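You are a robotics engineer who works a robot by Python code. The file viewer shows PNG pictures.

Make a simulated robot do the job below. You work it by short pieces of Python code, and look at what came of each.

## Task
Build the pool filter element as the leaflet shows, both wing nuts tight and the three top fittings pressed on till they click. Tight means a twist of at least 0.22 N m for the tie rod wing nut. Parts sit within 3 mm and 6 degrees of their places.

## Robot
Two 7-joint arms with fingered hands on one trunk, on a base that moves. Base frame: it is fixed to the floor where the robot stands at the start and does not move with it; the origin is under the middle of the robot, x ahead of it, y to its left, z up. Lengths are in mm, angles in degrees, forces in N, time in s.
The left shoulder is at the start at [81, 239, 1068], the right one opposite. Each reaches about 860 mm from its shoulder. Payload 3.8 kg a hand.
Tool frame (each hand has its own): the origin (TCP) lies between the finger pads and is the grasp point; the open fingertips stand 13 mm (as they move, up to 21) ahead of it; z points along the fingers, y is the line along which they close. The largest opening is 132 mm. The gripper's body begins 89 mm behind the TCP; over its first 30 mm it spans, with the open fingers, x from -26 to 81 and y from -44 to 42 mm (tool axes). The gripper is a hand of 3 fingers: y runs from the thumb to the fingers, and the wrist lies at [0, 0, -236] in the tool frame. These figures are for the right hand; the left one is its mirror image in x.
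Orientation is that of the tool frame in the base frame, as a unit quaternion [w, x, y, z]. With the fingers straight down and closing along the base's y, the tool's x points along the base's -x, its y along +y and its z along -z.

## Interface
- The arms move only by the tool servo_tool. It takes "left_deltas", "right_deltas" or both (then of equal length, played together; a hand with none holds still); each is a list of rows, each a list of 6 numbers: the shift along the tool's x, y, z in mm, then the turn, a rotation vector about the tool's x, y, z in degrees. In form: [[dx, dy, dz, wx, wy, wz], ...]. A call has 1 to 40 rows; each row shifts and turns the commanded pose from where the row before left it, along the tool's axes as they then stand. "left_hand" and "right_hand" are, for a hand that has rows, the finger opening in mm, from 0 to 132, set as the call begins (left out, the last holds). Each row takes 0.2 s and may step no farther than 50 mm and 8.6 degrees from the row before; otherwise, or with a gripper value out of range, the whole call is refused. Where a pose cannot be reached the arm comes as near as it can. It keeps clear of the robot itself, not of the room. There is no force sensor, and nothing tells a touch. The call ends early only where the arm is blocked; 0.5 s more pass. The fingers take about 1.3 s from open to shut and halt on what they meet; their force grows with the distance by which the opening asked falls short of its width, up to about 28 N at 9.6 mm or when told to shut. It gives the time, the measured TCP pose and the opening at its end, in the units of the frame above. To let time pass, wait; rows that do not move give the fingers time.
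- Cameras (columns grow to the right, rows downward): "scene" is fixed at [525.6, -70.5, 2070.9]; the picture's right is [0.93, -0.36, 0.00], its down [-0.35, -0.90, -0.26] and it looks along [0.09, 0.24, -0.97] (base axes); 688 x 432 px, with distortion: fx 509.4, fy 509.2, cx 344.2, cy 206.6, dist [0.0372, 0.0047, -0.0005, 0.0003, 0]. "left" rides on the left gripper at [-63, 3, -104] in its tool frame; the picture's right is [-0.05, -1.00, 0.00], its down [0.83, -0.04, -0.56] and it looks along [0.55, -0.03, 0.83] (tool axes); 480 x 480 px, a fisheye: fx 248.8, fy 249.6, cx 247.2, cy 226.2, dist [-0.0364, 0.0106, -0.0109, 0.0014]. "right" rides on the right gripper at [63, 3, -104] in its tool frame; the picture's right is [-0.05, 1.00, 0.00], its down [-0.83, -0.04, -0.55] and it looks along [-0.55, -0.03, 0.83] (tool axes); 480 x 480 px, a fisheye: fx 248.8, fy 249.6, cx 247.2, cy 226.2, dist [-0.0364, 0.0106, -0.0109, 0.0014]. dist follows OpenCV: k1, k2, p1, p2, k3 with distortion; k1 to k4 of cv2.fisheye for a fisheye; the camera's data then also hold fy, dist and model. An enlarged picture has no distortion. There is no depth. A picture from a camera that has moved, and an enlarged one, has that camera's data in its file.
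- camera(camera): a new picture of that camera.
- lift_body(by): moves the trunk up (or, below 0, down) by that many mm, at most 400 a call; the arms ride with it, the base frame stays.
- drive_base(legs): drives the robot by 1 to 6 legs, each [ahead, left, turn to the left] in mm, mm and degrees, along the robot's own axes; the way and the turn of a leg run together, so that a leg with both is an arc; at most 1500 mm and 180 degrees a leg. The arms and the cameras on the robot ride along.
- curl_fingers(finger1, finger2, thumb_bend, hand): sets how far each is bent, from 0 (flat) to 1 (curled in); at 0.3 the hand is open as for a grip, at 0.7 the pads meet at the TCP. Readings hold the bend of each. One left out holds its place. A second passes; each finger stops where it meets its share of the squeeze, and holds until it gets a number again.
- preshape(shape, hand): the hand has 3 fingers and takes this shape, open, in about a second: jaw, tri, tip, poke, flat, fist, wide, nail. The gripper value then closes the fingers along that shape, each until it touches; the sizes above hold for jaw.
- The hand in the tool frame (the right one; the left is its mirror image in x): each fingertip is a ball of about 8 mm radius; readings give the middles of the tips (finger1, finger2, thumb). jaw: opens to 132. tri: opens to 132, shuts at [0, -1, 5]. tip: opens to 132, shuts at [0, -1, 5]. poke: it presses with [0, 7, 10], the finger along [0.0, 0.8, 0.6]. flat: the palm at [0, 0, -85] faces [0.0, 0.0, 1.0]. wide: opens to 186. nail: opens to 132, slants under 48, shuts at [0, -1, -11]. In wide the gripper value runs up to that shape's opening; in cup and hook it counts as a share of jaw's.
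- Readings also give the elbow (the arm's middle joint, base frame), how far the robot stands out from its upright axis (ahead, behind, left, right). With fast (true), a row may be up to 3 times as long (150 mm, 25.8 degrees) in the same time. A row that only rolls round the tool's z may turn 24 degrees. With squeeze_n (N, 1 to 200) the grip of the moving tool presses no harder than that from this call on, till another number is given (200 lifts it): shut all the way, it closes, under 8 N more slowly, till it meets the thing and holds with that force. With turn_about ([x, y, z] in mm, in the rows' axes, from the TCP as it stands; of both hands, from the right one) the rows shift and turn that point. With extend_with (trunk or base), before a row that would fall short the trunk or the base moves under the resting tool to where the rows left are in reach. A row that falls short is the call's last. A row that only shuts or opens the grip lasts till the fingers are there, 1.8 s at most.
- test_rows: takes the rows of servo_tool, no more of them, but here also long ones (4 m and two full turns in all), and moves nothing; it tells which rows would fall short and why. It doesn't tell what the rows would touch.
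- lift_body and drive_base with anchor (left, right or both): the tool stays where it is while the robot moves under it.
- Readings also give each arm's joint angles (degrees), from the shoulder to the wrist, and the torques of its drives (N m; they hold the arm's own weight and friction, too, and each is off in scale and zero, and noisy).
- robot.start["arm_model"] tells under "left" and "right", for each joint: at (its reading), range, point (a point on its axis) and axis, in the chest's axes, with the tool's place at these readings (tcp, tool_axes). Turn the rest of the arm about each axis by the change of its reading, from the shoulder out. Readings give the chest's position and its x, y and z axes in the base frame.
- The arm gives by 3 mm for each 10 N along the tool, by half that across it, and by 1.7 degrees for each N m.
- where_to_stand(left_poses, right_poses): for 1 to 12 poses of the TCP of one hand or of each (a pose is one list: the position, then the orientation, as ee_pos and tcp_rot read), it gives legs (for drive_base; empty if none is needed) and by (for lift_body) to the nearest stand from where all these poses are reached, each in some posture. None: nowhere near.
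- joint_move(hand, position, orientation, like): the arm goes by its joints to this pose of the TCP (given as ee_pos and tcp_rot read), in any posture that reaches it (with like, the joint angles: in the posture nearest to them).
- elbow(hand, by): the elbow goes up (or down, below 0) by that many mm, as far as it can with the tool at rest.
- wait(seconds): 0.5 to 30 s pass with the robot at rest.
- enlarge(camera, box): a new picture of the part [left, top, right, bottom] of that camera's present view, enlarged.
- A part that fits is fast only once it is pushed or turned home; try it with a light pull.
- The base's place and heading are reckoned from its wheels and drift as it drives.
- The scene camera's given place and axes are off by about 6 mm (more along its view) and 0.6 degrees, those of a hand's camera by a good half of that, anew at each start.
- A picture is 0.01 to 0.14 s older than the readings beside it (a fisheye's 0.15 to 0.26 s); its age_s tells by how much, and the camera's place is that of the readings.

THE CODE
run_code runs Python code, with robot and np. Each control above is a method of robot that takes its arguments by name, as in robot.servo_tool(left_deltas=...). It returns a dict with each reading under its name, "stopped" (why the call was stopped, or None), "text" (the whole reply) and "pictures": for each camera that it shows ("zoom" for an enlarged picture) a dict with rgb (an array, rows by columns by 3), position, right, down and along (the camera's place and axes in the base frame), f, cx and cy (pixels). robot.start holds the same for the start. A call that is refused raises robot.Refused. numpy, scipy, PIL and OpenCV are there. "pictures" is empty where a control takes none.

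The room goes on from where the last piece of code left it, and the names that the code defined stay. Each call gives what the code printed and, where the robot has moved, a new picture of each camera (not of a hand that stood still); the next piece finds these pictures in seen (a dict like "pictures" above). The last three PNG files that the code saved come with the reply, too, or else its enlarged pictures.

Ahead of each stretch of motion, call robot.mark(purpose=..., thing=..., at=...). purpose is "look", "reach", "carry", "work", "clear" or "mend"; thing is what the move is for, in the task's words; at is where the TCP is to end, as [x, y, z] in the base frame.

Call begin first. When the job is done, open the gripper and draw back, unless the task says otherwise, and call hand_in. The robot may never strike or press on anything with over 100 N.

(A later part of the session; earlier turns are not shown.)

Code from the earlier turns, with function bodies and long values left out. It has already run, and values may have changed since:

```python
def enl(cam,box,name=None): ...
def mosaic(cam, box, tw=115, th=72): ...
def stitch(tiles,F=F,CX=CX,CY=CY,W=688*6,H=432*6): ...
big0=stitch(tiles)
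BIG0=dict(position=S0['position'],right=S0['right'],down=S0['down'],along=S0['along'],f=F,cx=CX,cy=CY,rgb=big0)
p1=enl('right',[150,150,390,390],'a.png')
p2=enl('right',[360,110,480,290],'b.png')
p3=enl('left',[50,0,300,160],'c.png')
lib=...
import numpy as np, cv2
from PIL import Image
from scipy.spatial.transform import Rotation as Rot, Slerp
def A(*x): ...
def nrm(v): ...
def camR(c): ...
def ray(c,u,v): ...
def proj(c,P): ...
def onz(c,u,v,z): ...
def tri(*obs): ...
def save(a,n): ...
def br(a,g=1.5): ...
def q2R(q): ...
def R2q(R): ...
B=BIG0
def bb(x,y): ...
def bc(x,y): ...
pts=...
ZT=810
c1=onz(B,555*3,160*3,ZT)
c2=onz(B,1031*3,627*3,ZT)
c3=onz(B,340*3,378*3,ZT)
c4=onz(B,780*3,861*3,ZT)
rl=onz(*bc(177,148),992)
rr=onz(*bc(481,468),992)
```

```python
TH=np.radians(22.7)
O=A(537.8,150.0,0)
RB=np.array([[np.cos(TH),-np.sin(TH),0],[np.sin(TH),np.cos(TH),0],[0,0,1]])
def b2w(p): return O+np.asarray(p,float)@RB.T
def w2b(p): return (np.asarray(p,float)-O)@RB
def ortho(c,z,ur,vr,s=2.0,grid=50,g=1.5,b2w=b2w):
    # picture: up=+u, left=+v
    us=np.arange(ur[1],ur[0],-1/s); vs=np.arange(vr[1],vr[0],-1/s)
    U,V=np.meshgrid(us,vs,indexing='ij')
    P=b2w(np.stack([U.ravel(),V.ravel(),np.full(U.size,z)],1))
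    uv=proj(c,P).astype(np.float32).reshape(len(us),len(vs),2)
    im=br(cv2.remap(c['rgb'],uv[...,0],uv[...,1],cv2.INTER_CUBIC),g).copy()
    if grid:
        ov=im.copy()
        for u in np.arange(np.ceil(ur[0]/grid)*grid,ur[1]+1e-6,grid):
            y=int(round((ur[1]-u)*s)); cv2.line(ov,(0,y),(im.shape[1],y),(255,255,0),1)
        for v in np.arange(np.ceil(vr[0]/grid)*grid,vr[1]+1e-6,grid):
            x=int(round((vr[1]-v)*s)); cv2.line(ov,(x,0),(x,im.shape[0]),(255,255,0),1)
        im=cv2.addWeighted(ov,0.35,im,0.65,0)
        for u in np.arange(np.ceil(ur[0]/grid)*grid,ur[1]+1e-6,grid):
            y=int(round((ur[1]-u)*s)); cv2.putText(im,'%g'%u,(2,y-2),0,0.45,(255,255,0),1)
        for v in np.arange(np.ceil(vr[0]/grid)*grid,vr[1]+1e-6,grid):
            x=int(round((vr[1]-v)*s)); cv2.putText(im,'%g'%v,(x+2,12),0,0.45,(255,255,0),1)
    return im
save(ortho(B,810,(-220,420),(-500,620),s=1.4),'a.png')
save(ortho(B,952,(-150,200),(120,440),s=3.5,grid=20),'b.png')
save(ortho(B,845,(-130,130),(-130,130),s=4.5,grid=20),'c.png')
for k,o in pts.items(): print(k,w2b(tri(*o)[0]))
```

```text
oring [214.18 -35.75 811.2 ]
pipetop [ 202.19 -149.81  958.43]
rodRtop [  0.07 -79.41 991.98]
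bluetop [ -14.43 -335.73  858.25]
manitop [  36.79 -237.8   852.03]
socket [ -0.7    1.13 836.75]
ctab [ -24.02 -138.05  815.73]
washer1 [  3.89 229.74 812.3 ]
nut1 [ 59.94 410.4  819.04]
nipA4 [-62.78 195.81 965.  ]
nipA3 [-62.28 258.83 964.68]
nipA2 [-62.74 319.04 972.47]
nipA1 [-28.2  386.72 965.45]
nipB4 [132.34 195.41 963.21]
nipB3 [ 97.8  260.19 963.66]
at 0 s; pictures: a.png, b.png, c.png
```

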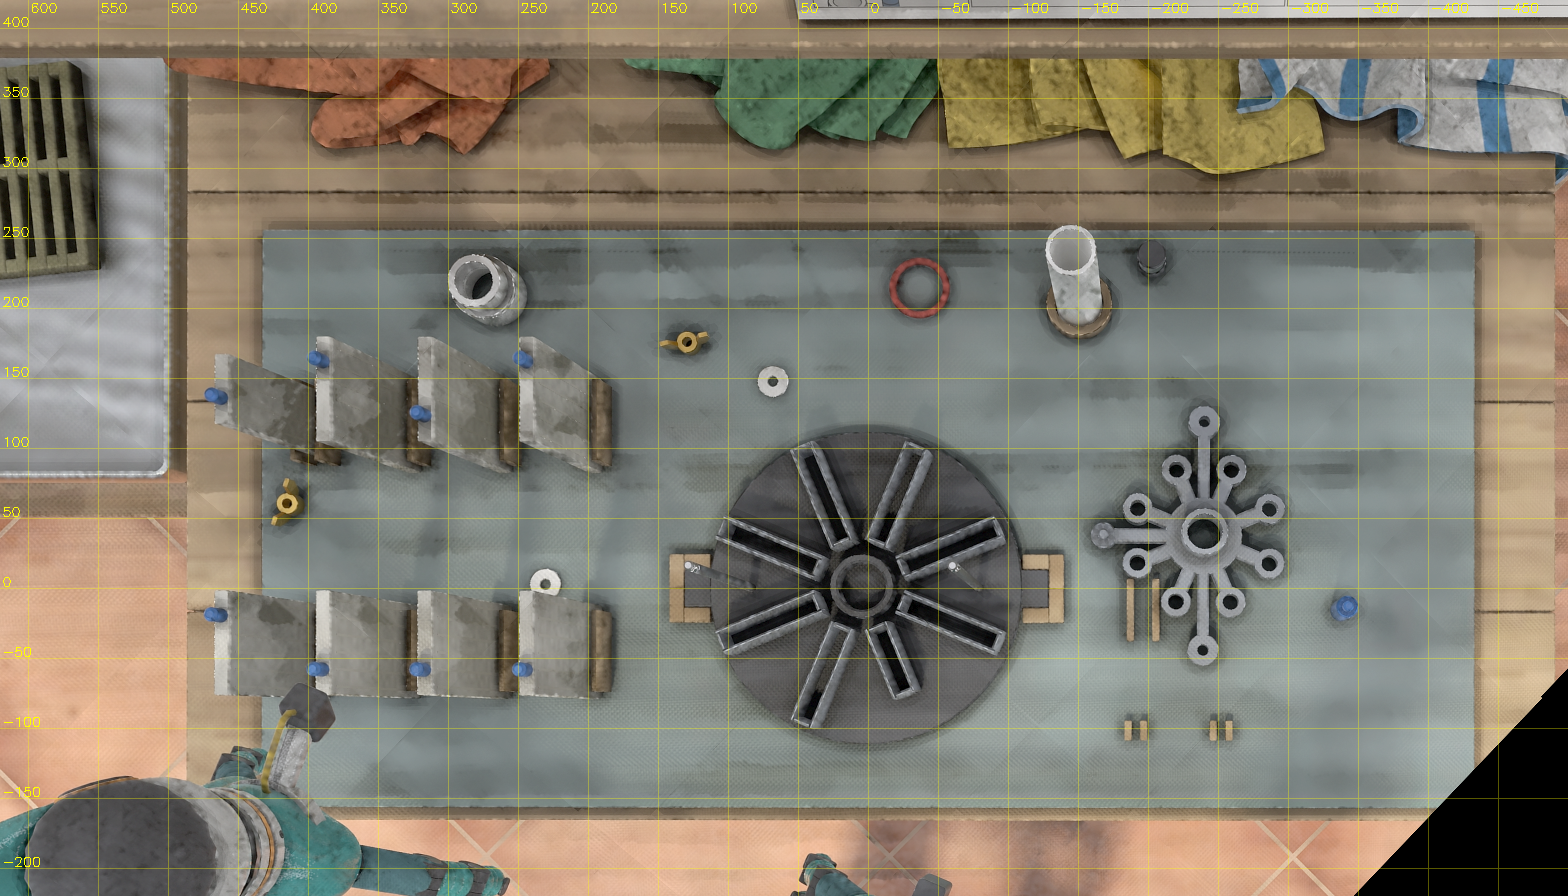

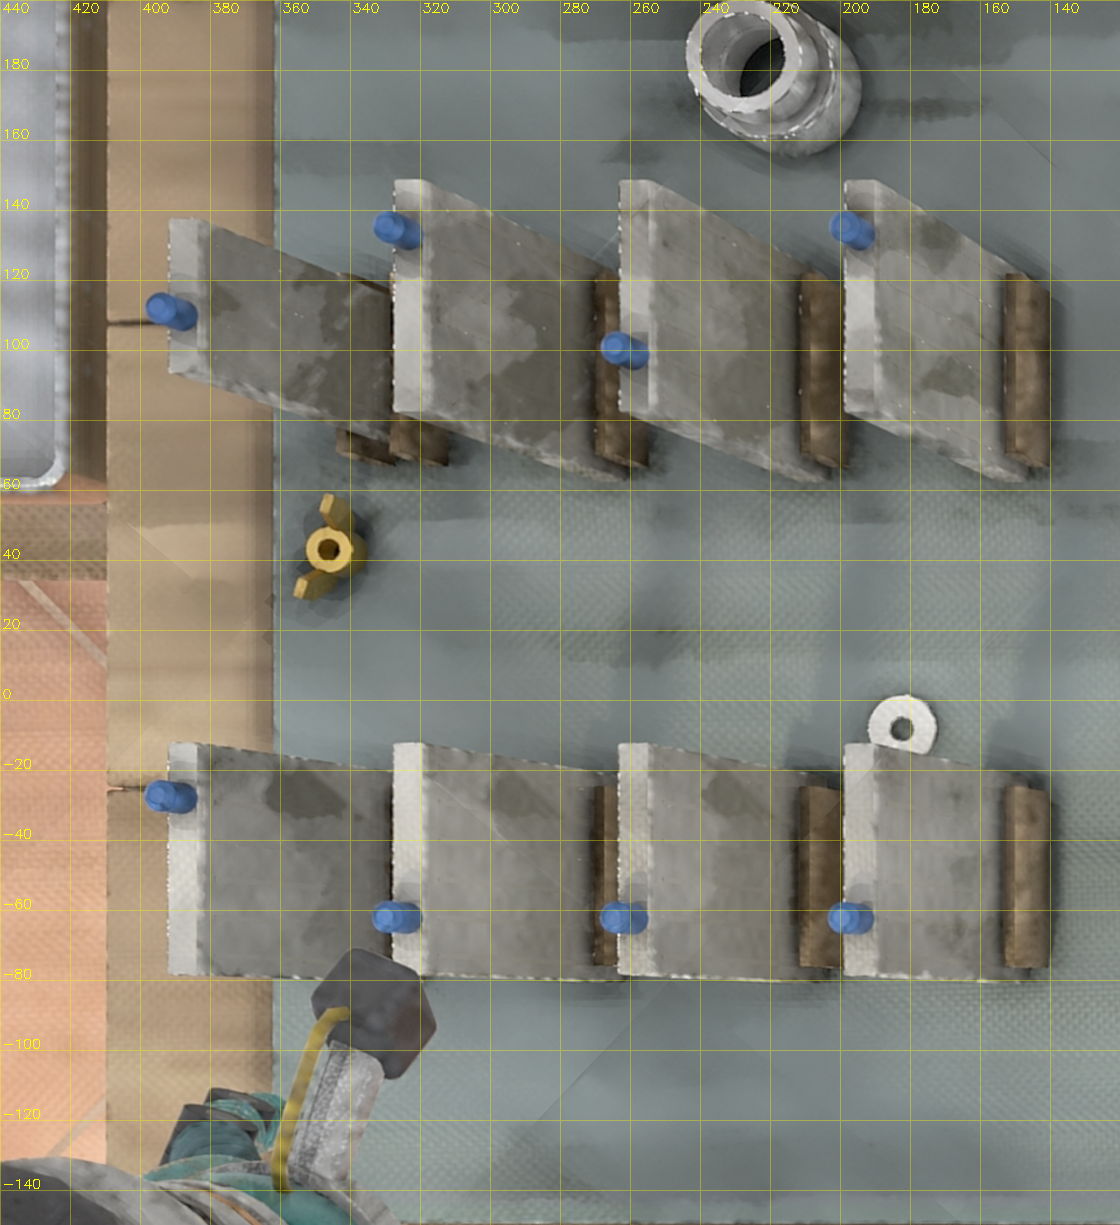

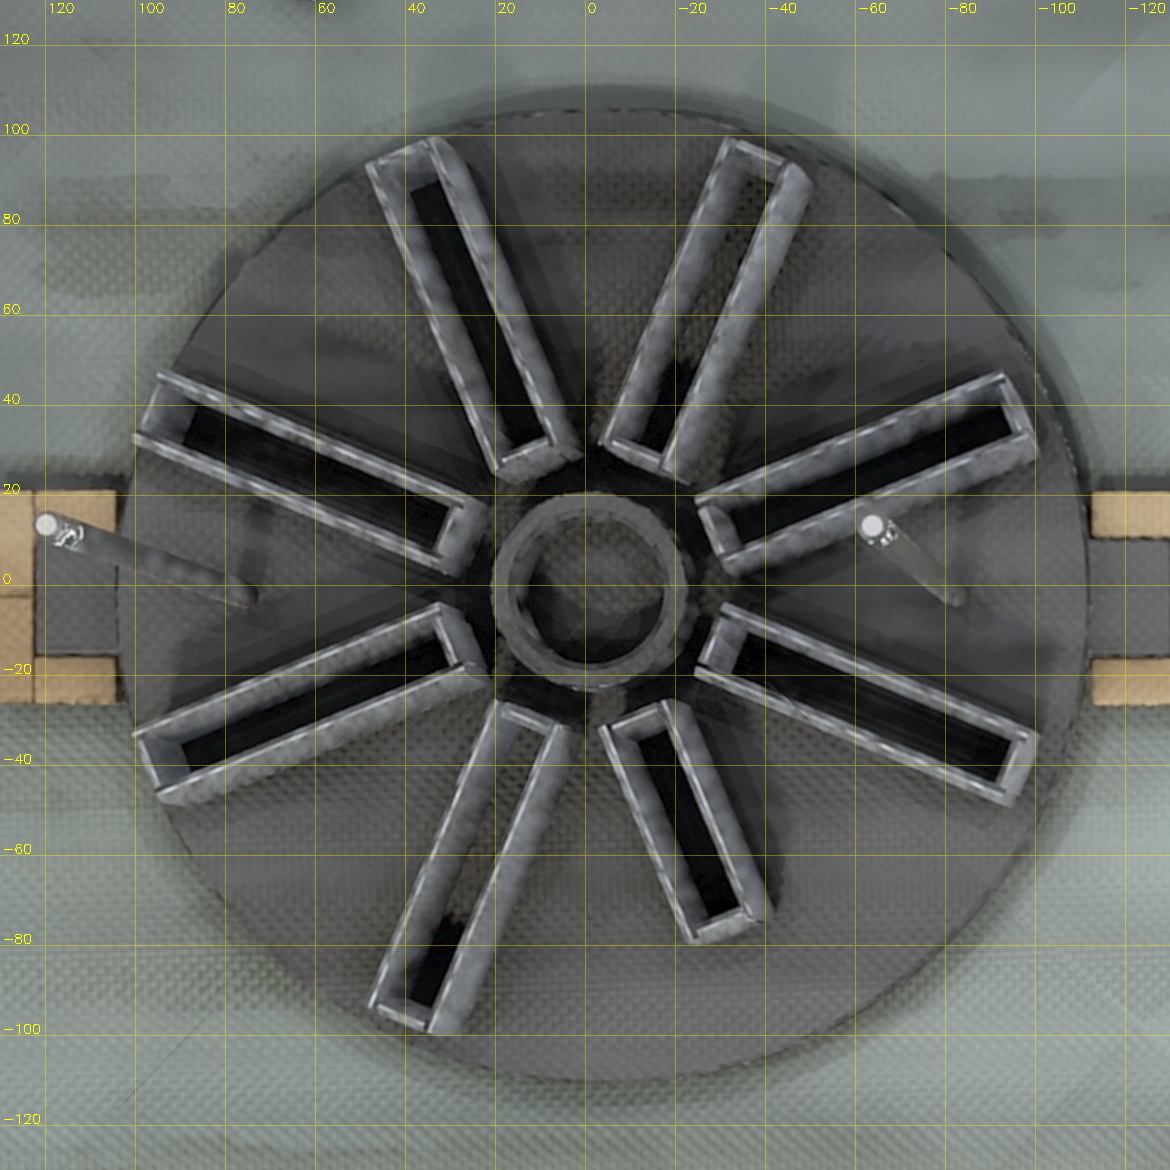

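```python
def crop(c,P,r,s=1,g=1.6):
    u,v=proj(c,P); u=int(round(u)); v=int(round(v))
    return cv2.resize(br(c['rgb'][v-r:v+r,u-r:u+r],g),None,fx=s,fy=s,interpolation=cv2.INTER_CUBIC)
items=[(212,268,830),(176,128,818),(60,412,818),(148,68,812),(214,-36,812),(232,-203,822),(-14,-336,835),(202,-150,885)]
ims=[crop(B,b2w(p),100,2) for p in items]
save(np.vstack([np.hstack(ims[:4]),np.hstack(ims[4:])]),'a.png')
save(cv2.resize(br(big0[800:1500,550:1250]),None,fx=1.5,fy=1.5),'b.png')
o,d=ray(B,1212*3,650*3); o=w2b(o); d=d@RB
for v in (-440,-490,-520): print(o+d*(v-o[1])/d[1])
p4=enl('right',[170,280,330,420],'c.png')
```

```text
[ 194.7  -440.   1317.15]
[ 255.01 -490.   1160.96]
[ 291.2  -520.   1067.24]
at 0 s; pictures: a.png, b.png, c.png
```

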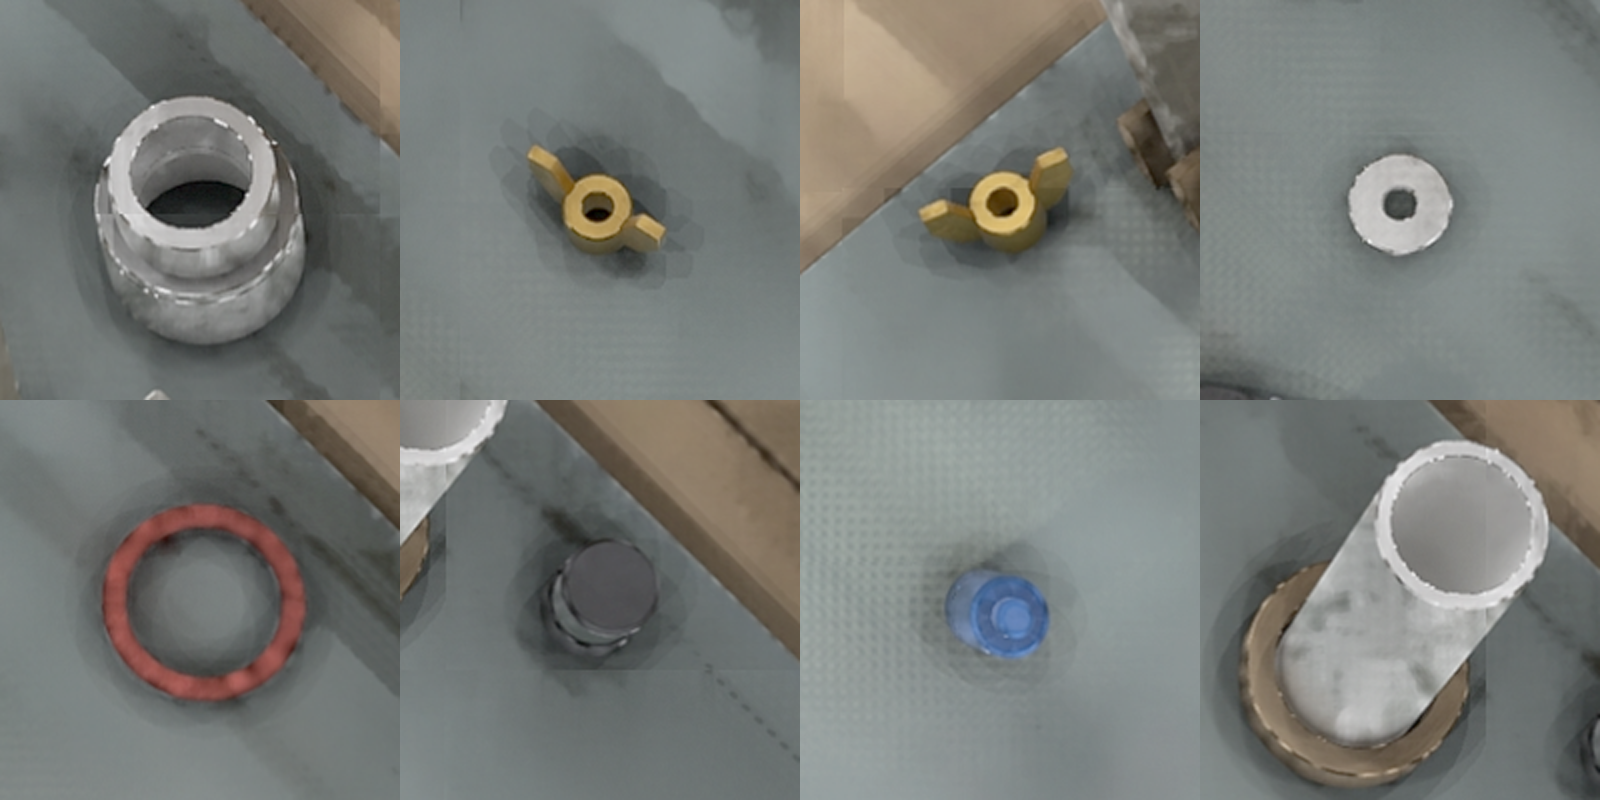

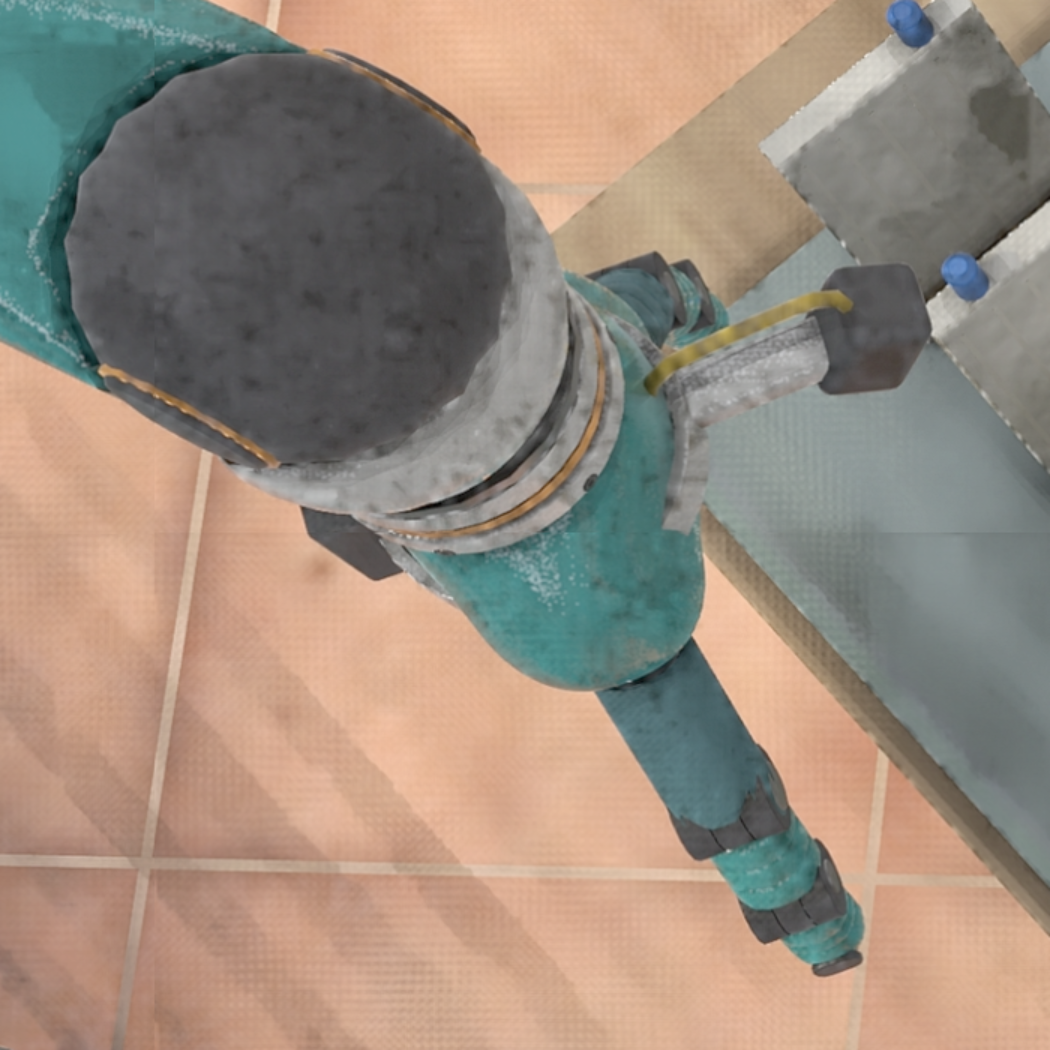

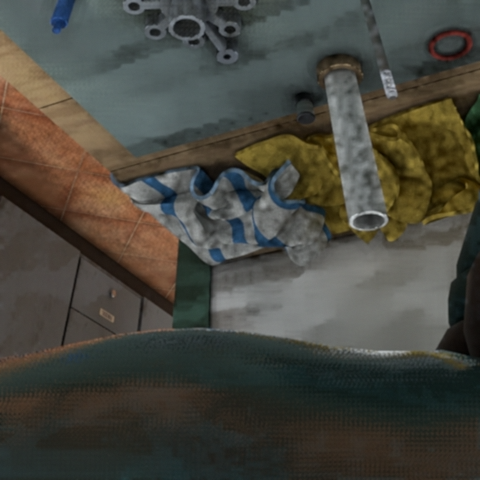

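```python
for n,uv in dict(postR=(176,280),postL=(211,268),wall=(260,256),wall2=(340,237),tblR=(108,175),tblR2=(178,245),matc=(135,162)).items():
    print(n,w2b(onz(p4,*uv,808)))
save(br(big0[0:900,1400:3400],1.6)[:, :],'a.png')
R0=robot.start['pictures']['right']; L0=robot.start['pictures']['left']
save(np.hstack([cv2.resize(br(R0['rgb']),None,fx=1.7,fy=1.7,interpolation=cv2.INTER_CUBIC),cv2.resize(br(L0['rgb']),None,fx=1.7,fy=1.7,interpolation=cv2.INTER_CUBIC)]),'b.png')
```

```text
postR [ 583.41 -553.11  808.  ]
postL [ 569.29 -483.74  808.  ]
wall [ 565.1  -399.23  808.  ]
wall2 [ 560.43 -271.22  808.  ]
tblR [ 274.82 -480.81  808.  ]
tblR2 [ 480.37 -492.81  808.  ]
matc [ 264.12 -434.44  808.  ]
at 0 s; pictures: a.png, b.png
```

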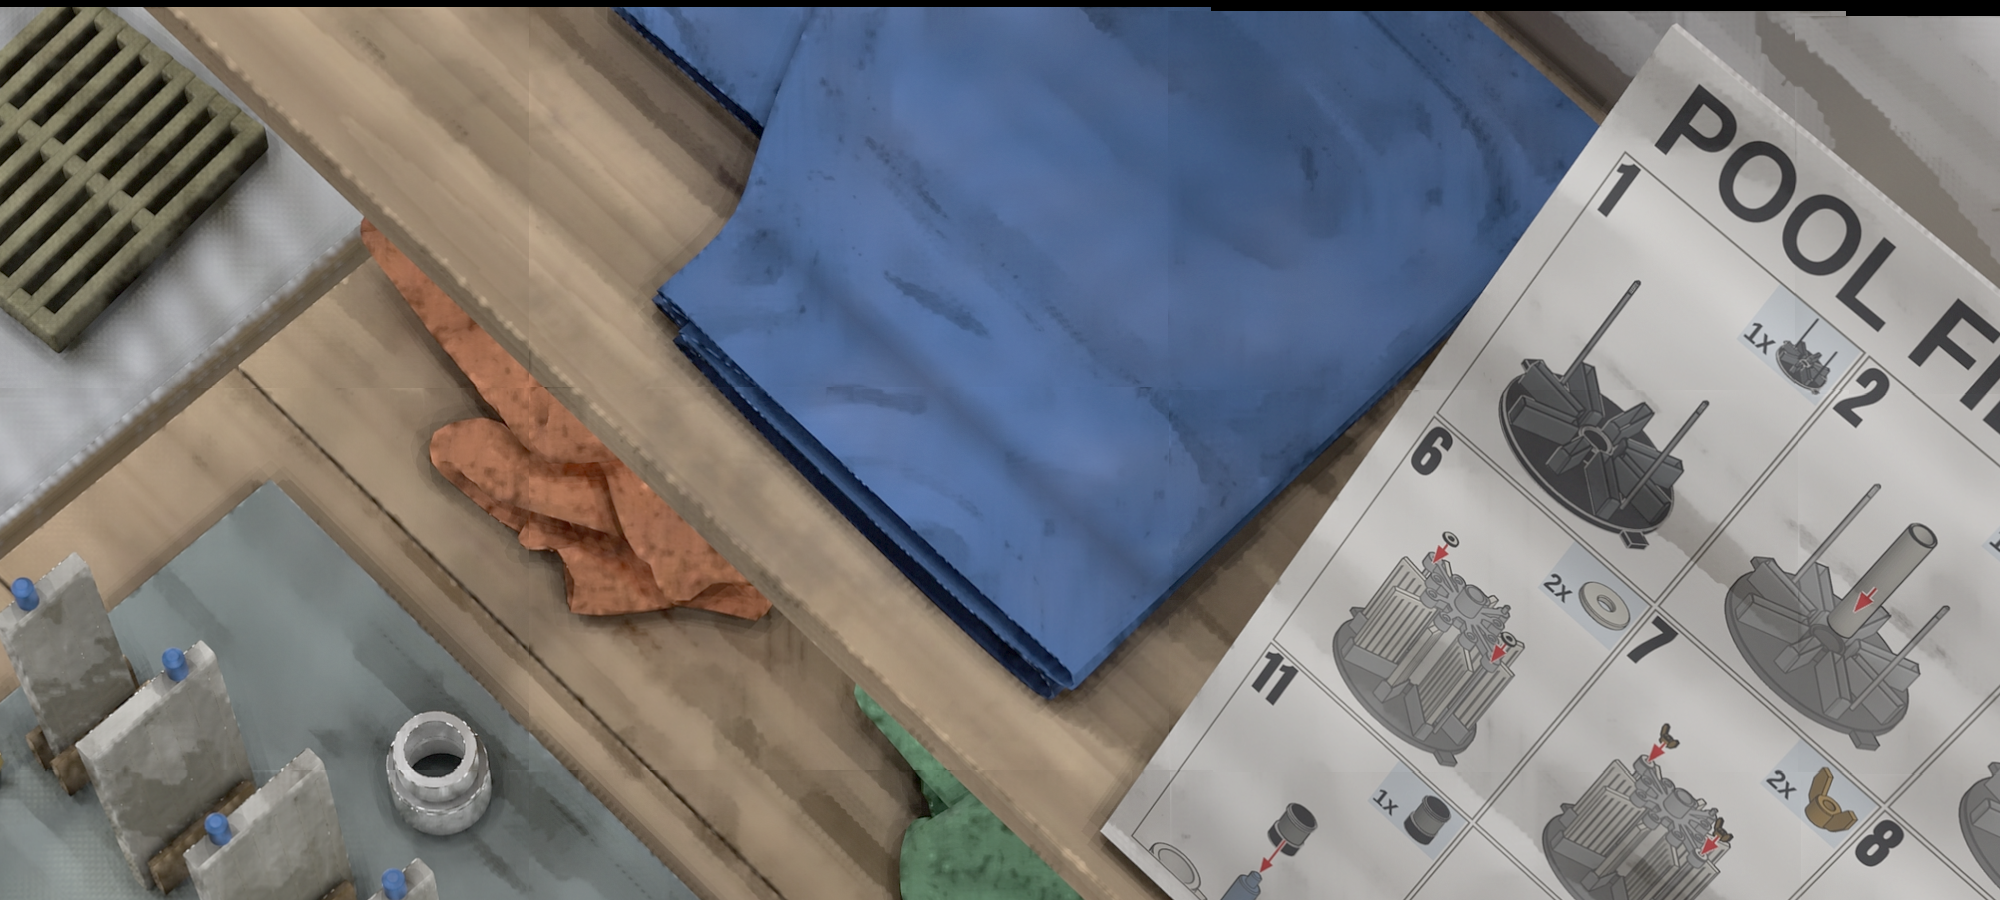

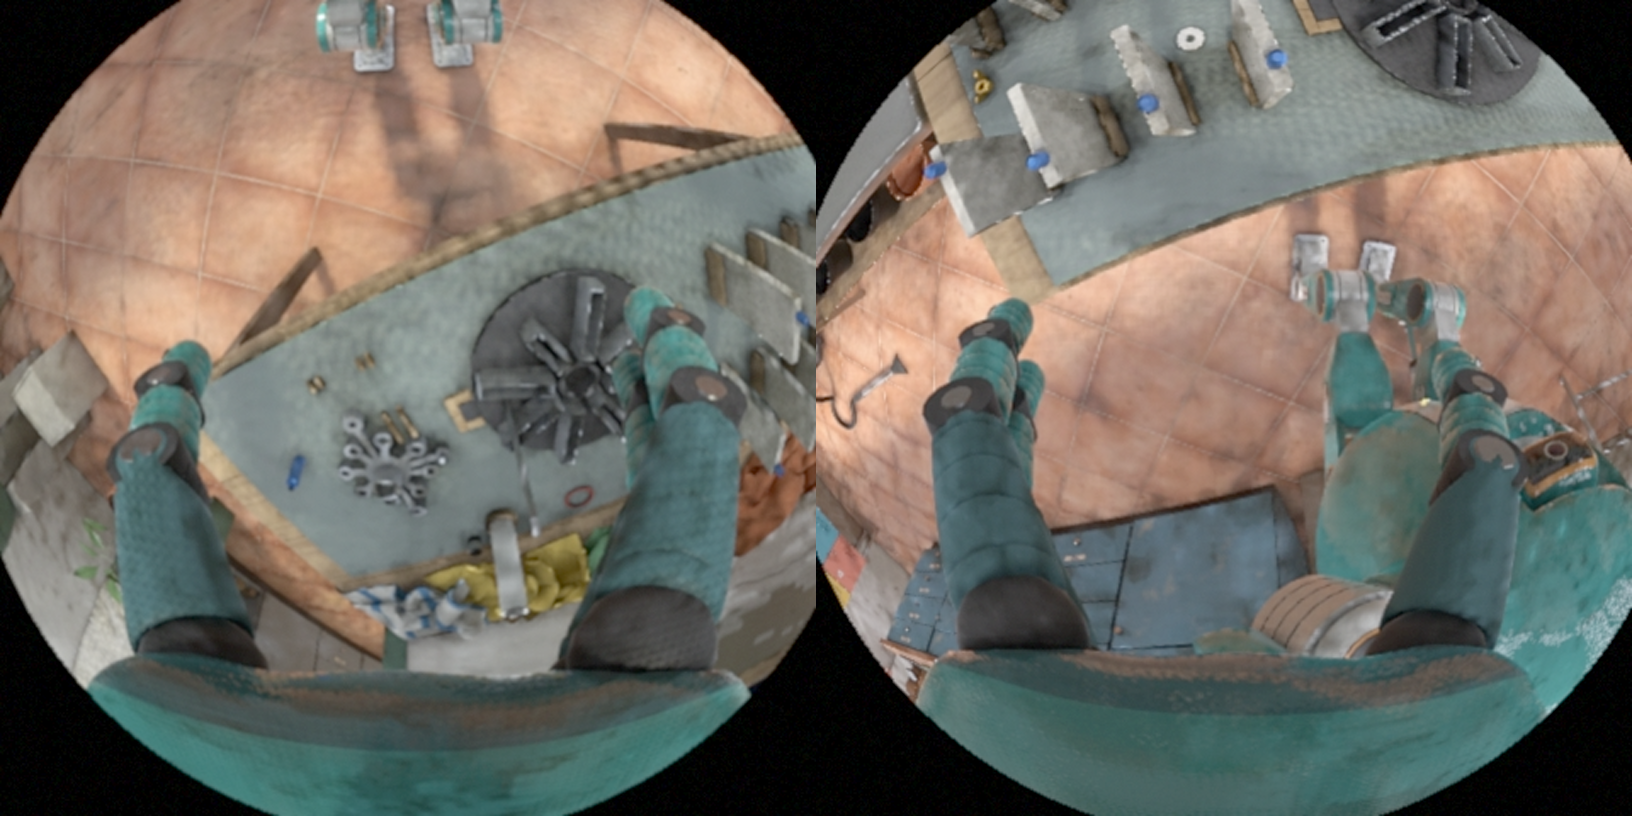

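```python
o,d=ray(B,1400+1605,115); o=w2b(o); d=d@RB
for u in (540,565,580): 
    P=o+d*(u-o[0])/d[0]; print(P, 'front',w2b(onz(B,1400+600,415,P[2])), w2b(onz(B,1212*3,650*3,P[2])))
def Rdown(yaw,tilt=None):
    # yaw (bench deg): direction of the tool x axis in bench axes; z down
    a=np.radians(yaw); x=A(np.cos(a),np.sin(a),0); z=A(0,0,-1); y=np.cross(z,x)
    return RB@np.stack([x,y,z],1)
def pose(p,R): return [float(x) for x in b2w(p)]+R2q(R)
Lp=[pose(p,Rdown(0)) for p in [(115,387,940),(115,387,1100),(-45,195,940),(0,-66,1100),(60,-25,1100),(212,268,840),(176,128,818),(0,-80,990),(60,412,818)]]
Rp=[pose(p,Rdown(180)) for p in [(202,-150,940),(0,0,1100),(232,-203,822),(-14,-336,840),(214,-36,815),(60,0,1050)]]
r=robot.where_to_stand(left_poses=Lp,right_poses=Rp); print(r['text'])
print(w2b(A(0,0,0)))
```

```text
[ 540.     30.45 1214.74] front [ 232.23  175.18 1214.74] [ 234.24 -472.78 1214.74]
[ 565.     39.45 1181.11] front [ 245.14  189.87 1181.11] [ 247.23 -483.55 1181.11]
[ 580.     44.85 1160.93] front [ 252.88  198.69 1160.93] [ 255.02 -490.01 1160.93]
legs: None
by: None
[-554.03   69.16    0.  ]
at 0 s; pictures: scene
```

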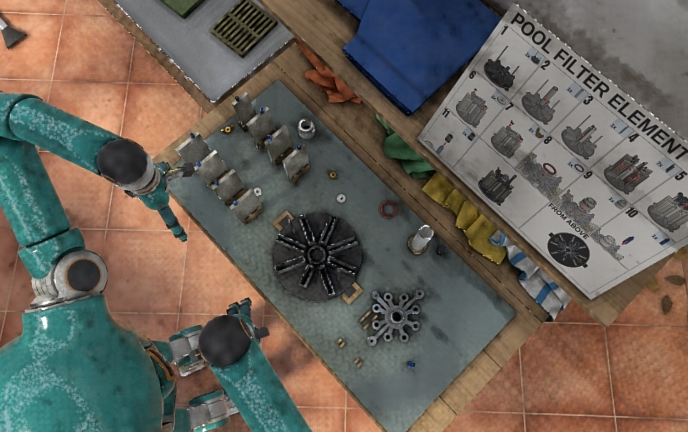

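```python
def wts(L=None,R=None):
    kw={}
    if L: kw['left_poses']=L
    if R: kw['right_poses']=R
    r=robot.where_to_stand(**kw); return r['legs'],r['by']
for i,p in enumerate(Lp): print('L',i,wts(L=[p]))
for i,p in enumerate(Rp): print('R',i,wts(R=[p]))
print(wts(L=Lp)); print(wts(R=Rp))
```

```text
L 0 ([[0.0, 75.0, 0.0]], 0.0)
L 1 ([[75.0, 75.0, 0.0]], 0.0)
L 2 ([], 0.0)
L 3 ([[75.0, -75.0, 0.0]], 0.0)
L 4 ([[150.0, 0.0, 0.0]], 0.0)
L 5 ([[75.0, 75.0, 0.0]], 0.0)
L 6 ([[75.0, 75.0, 0.0]], 0.0)
L 7 ([[75.0, 0.0, 0.0]], 0.0)
L 8 ([], 0.0)
R 0 ([[225.0, 75.0, 0.0], [0.0, 0.0, 15.0]], 0.0)
R 1 ([[150.0, 75.0, 0.0]], 0.0)
R 2 ([[225.0, 75.0, 0.0], [0.0, 0.0, 15.0]], 0.0)
R 3 ([[75.0, 0.0, 0.0]], 0.0)
R 4 ([[225.0, 150.0, 0.0], [0.0, 0.0, 15.0]], 0.0)
R 5 ([[150.0, 150.0, 0.0]], 0.0)
([[150.0, 0.0, 0.0]], 0.0)
([[225.0, 75.0, 0.0], [0.0, 0.0, 15.0]], 0.0)
at 0 s; pictures: scene
```

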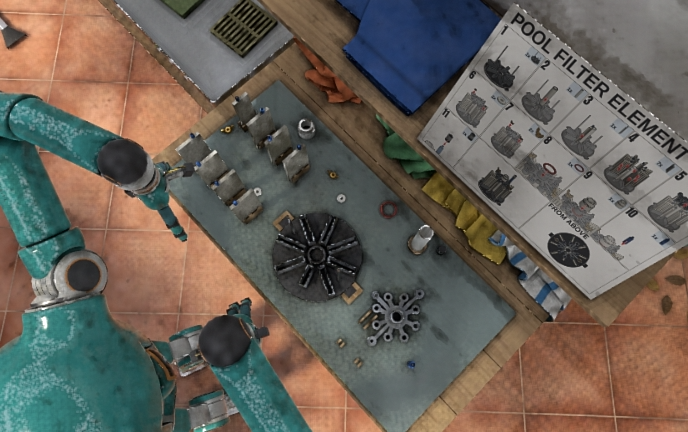

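```python
lib2=r'''
def rotv(a,ang):
    a=np.asarray(a,float); c=np.cos(ang); s=np.sin(ang)
    K=np.array([[0,-a[2],a[1]],[a[2],0,-a[0]],[-a[1],a[0],0]])
    return np.eye(3)+s*K+(1-c)*K@K
AM=robot.start['arm_model']
def fk(side,q,full=False):
    m=AM[side]; R=np.eye(3); t=np.zeros(3); pts=[]; axs=[]
    for i in range(7):
        a=nrm(m['axis'][i]); p=A(m['point'][i])
        pts.append(R@p+t); axs.append(R@a)
        Ri=rotv(a,np.radians(q[i]-m['at'][i]))
        t=t+R@(p-Ri@p); R=R@Ri
    T=A(m['tool_axes']).T
    if full: return R@A(m['tcp'])+t,R@T,np.array(pts),np.array(axs)
    return R@A(m['tcp'])+t,R@T
def ik(side,p,R,q0,iters=60,center=0.0,margin=2):
    rng=A(AM[side]['range']); q=A(q0).copy(); mid=rng.mean(1); half=(rng[:,1]-rng[:,0])/2
    for it in range(iters):
        P,Rr,pts,axs=fk(side,q,True)
        e=np.r_[p-P,300*Rot.from_matrix(R@Rr.T).as_rotvec()]
        J=np.vstack([np.cross(axs,P-pts).T,300*axs.T])
        n=np.linalg.norm(e)
        if n>80: e=e*80/n
        Ji=J.T@np.linalg.inv(J@J.T+25*np.eye(6))
        dq=np.degrees(Ji@e)
        if center and it<iters-8:
            g=-((q-mid)/half)**5*center; dq+=(np.eye(7)-Ji@J)@g
        q=np.clip(q+dq,rng[:,0]+margin,rng[:,1]-margin)
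        if n<0.05 and not center: break
    P,Rr=fk(side,q)
    return q,np.linalg.norm(np.r_[p-P,300*Rot.from_matrix(R@Rr.T).as_rotvec()])
'''
open('lib2.py','w').write(lib2); exec(lib2)
st=robot.start
CP=A(st['chest position']); CA=A(st['chest axes']).T
for s in ('left','right'):
    P,R_=fk(s,st[s+'_joint angles']); print(CP+CA@P, st[s+'_ee_pos']); print(CA@R_)
    _,_,pts_,axs=fk(s,st[s+'_joint angles'],True); print(np.linalg.norm(pts_[3]-pts_[1]),np.linalg.norm(pts_[5]-pts_[3]))
def chest_at(u,v,hd):
    a=np.radians(hd)+TH; Rz=rotv([0,0,1],a); base=b2w([u,v,0])
    return base+Rz@(CP-A(-2.1,-3.1,0)),Rz@CA
tests=[('left',(115,387,940),0),('left',(115,387,1110),0),('left',(-45,195,940),0),('left',(-45,195,1110),0),('left',(-50,-22,1110),-157),('left',(-25,-61,1110),-112),('left',(25,-61,1110),-67),('left',(61,-25,1110),-22),('left',(61,25,1110),22),('left',(-61,25,1110),157),('left',(212,268,840),0),('left',(176,128,818),0),('left',(0,-80,990),0),('left',(0,80,990),0),('left',(60,412,818),0),
('right',(202,-150,940),0),('right',(0,0,1110),0),('right',(232,-203,822),0),('right',(-14,-336,840),0),('right',(214,-36,815),0),('right',(60,0,1070),0),('right',(0,-80,990),0),('right',(176,128,818),0)]
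for stand in [(-400,20,0),(-360,20,0),(-330,20,0)]:
    cp,ca=chest_at(*stand); print(stand)
    for s,p,yaw in tests:
        R_=Rdown(yaw+180)
        q0=[100,70,-20,100,-80,100,0] if s=='left' else [100,70,-20,100,80,-100,0]
        q,e=ik(s,ca.T@(b2w(p)-cp),ca.T@R_,q0,center=8)
        print(s,p,yaw,np.round(q),round(e,1))
```

```text
[ 301.51  319.23 1061.28] [300.8, 319.4, 1061.4]
[[-1.  0.  0.]
 [ 0.  1.  0.]
 [-0.  0. -1.]]
323.7512934337097 299.0911943562324
[ 372.35   -0.55 1072.17] [371.8, 0.2, 1071.7]
[[-1.  0.  0.]
 [ 0.  1.  0.]
 [-0.  0. -1.]]
323.72797180113446 299.0165704703303
(-400, 20, 0)
left (115, 387, 940) 0 [109.  90. -71.  97. -77.  94. -56.] 0.0
left (115, 387, 1110) 0 [142.  84. -88.  80. -69. 111. -62.] 0.0
left (-45, 195, 940) 0 [119.  79. -69. 136. -70.  90.  -5.] 0.0
left (-45, 195, 1110) 0 [143.  78. -69. 117. -49. 106. -11.] 0.0
left (-50, -22, 1110) -157 [ 168.   40. -114.   99.  -25.   75.  170.] 112.0
left (-25, -61, 1110) -112 [ 149.   33.  -72.   85.  -57.  101. -111.] 0.0
left (25, -61, 1110) -67 [150.  31. -78.  75. -57. 101. -77.] 0.0
left (61, -25, 1110) -22 [149.  36. -81.  74. -58. 101. -38.] 0.0
left (61, 25, 1110) 22 [148.  44. -81.  82. -57. 101.   5.] 0.0
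left (-61, 25, 1110) 157 [157.  51. -82. 105. -46.  92. 156.] 0.0
left (212, 268, 840) 0 [109.  62. -80.  77. -84.  84. -51.] 0.0
left (176, 128, 818) 0 [112.  49. -83.  83. -85.  81. -32.] 0.0
left (0, -80, 990) 0 [139.  29. -79.  91. -66.  89.   2.] 0.0
left (0, 80, 990) 0 [134.  57. -77. 115. -65.  90.  -2.] 0.0
left (60, 412, 818) 0 [ 70.  94. -48. 110. -87.  82. -54.] 0.0
right (202, -150, 940) 0 [121.  57. -80.  77. 102. -93. -43.] 0.0
right (0, 0, 1110) 0 [ 144.   50.  -71.   97.  124. -103.   -5.] 0.0
right (232, -203, 822) 0 [105.  56. -73.  70.  90. -87. -52.] 0.0
right (-14, -336, 840) 0 [ 47. 102. -23. 127.  96. -81. -44.] 0.0
right (214, -36, 815) 0 [110.  37. -76.  66.  90. -87. -37.] 0.0
right (60, 0, 1070) 0 [ 140.   48.  -76.   91.  117. -100.  -13.] 0.0
right (0, -80, 990) 0 [130.  65. -73. 119. 114. -93.  -5.] 0.0
right (176, 128, 818) 0 [116.  12. -75.  46.  88. -88. -31.] 0.0
(-360, 20, 0)
left (115, 387, 940) 0 [101.  95. -62. 107. -76.  95. -52.] 0.0
left (115, 387, 1110) 0 [141.  90. -83.  90. -67. 113. -56.] 0.9
left (-45, 195, 940) 0 [117.  80. -64. 142. -67.  90.   1.] 11.8
left (-45, 195, 1110) 0 [142.  79. -62. 123. -45. 106.  -4.] 0.0
left (-50, -22, 1110) -157 [ 168.   42. -113.  106.  -23.   72.  170.] 138.9
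left (-25, -61, 1110) -112 [ 149.   33.  -69.   92.  -55.  100. -104.] 0.0
left (25, -61, 1110) -67 [150.  33. -74.  84. -56. 100. -69.] 0.0
left (61, -25, 1110) -22 [149.  38. -78.  83. -56. 100. -31.] 0.0
left (61, 25, 1110) 22 [148.  47. -78.  91. -56. 100.  12.] 0.0
left (-61, 25, 1110) 157 [160.  51. -80. 111. -43.  90. 162.] 0.0
left (212, 268, 840) 0 [107.  68. -78.  90. -85.  84. -45.] 0.0
left (176, 128, 818) 0 [112.  53. -83.  94. -86.  81. -24.] 0.0
left (0, -80, 990) 0 [140.  29. -76.  98. -66.  89.   9.] 0.0
left (0, 80, 990) 0 [134.  58. -74. 123. -64.  89.   5.] 0.0
left (60, 412, 818) 0 [ 55. 100. -35. 118. -86.  79. -52.] 0.0
right (202, -150, 940) 0 [121.  62. -79.  89. 103. -92. -37.] 0.0
right (0, 0, 1110) 0 [ 144.   51.  -67.  104.  126. -103.    3.] 0.0
right (232, -203, 822) 0 [103.  62. -73.  83.  91. -86. -45.] 0.0
right (-14, -336, 840) 0 [ -4. 105.  26. 132.  97. -78. -43.] 0.0
right (214, -36, 815) 0 [110.  42. -78.  79.  91. -85. -29.] 0.0
right (60, 0, 1070) 0 [140.  50. -73.  99. 119. -99.  -6.] 0.0
right (0, -80, 990) 0 [130.  66. -70. 127. 116. -92.   2.] 0.0
right (176, 128, 818) 0 [117.  17. -78.  62.  91. -86. -20.] 0.0
(-330, 20, 0)
left (115, 387, 940) 0 [ 93.  99. -53. 113. -75.  94. -50.] 0.0
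left (115, 387, 1110) 0 [141.  95. -81.  96. -65. 113. -53.] 7.6
left (-45, 195, 940) 0 [115.  80. -58. 142. -65.  91.   7.] 50.6
left (-45, 195, 1110) 0 [141.  80. -57. 128. -41. 106.   1.] 0.0
left (-50, -22, 1110) -157 [ 168.   43. -112.  111.  -20.   69.  170.] 156.3
left (-25, -61, 1110) -112 [150.  32. -66.  96. -54.  99. -99.] 0.0
left (25, -61, 1110) -67 [150.  33. -72.  89. -55.  99. -63.] 0.0
left (61, -25, 1110) -22 [149.  39. -75.  89. -55. 100. -25.] 0.0
left (61, 25, 1110) 22 [148.  48. -75.  97. -54. 100.  18.] 0.0
left (-61, 25, 1110) 157 [162.  51. -79. 114. -40.  88. 165.] 0.0
left (212, 268, 840) 0 [105.  72. -77.  98. -85.  84. -40.] 0.0
left (176, 128, 818) 0 [111.  56. -83. 102. -87.  81. -19.] 0.0
left (0, -80, 990) 0 [140.  29. -75. 103. -66.  88.  15.] 0.0
left (0, 80, 990) 0 [134.  57. -72. 127. -62.  89.  11.] 0.0
left (60, 412, 818) 0 [ 38. 105. -20. 123. -84.  75. -51.] 0.0
right (202, -150, 940) 0 [121.  66. -78.  97. 104. -92. -32.] 0.0
right (0, 0, 1110) 0 [ 144.   51.  -64.  109.  128. -102.    9.] 0.0
right (232, -203, 822) 0 [102.  66. -73.  92.  91. -85. -40.] 0.0
right (-14, -336, 840) 0 [-13.  98.  37. 137.  94. -82. -41.] 0.0
right (214, -36, 815) 0 [110.  45. -79.  88.  91. -84. -23.] 0.0
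right (60, 0, 1070) 0 [140.  51. -71. 105. 121. -99.  -1.] 0.0
right (0, -80, 990) 0 [130.  66. -68. 132. 118. -92.   7.] 0.0
right (176, 128, 818) 0 [117.  20. -80.  72.  91. -85. -13.] 0.0
at 0 s; pictures: none, as the robot has not moved
```

```python
import time, pickle
def fishmosaic(cam,box=(0,0,480,400),k=5,tile=96):
    base=robot.camera(camera=cam)['pictures'][cam]
    W=480*k; big=cv2.resize(base['rgb'],(W,W),interpolation=cv2.INTER_CUBIC)
    c={a:b for a,b in base.items() if a!='rgb'}
    c.update(f=base['f']*k,fy=base['fy']*k,cx=(base['cx']+.5)*k-.5,cy=(base['cy']+.5)*k-.5)
    kk=base['dist']
    for y in range(box[1],box[3],tile-12):
        for x in range(box[0],box[2],tile-12):
            xx=min(x,480-tile); yy=min(y,480-tile)
            if np.hypot(xx+tile/2-247,yy+tile/2-226)>260: continue
            try: t=robot.enlarge(camera=cam,box=[xx,yy,xx+tile,yy+tile])['pictures']['zoom']
            except Exception as e: print(xx,yy,e); continue
            U,V=np.meshgrid(np.arange(xx*k,(xx+tile)*k),np.arange(yy*k,(yy+tile)*k))
            X=(U-c['cx'])/c['f']; Y=(V-c['cy'])/c['fy']; rd=np.hypot(X,Y); th=rd.copy()
            for i in range(8): th=rd/(1+kk[0]*th**2+kk[1]*th**4+kk[2]*th**6+kk[3]*th**8)
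            s=np.tan(np.minimum(th,1.5))/np.maximum(rd,1e-9)
            mu=(t['cx']+t['f']*X*s).astype(np.float32); mv=(t['cy']+t['f']*Y*s).astype(np.float32)
            w=cv2.remap(t['rgb'],mu,mv,cv2.INTER_LINEAR)
            h_,w_=t['rgb'].shape[:2]
            m=(mu>1)&(mv>1)&(mu<w_-2)&(mv<h_-2)
            big[yy*k:(yy+tile)*k,xx*k:(xx+tile)*k][m]=w[m]
    c['rgb']=big; c['cam']=cam
    return c
t0=time.time()
MR0=fishmosaic('right'); ML0=fishmosaic('left',box=(0,0,480,200))
print(time.time()-t0)
save(br(MR0['rgb'][600:1900,700:2400]),'a.png')
save(br(ML0['rgb'][0:1000,200:2200]),'b.png')
```

```text
49.05867958068848
at 0 s; pictures: a.png, b.png
```

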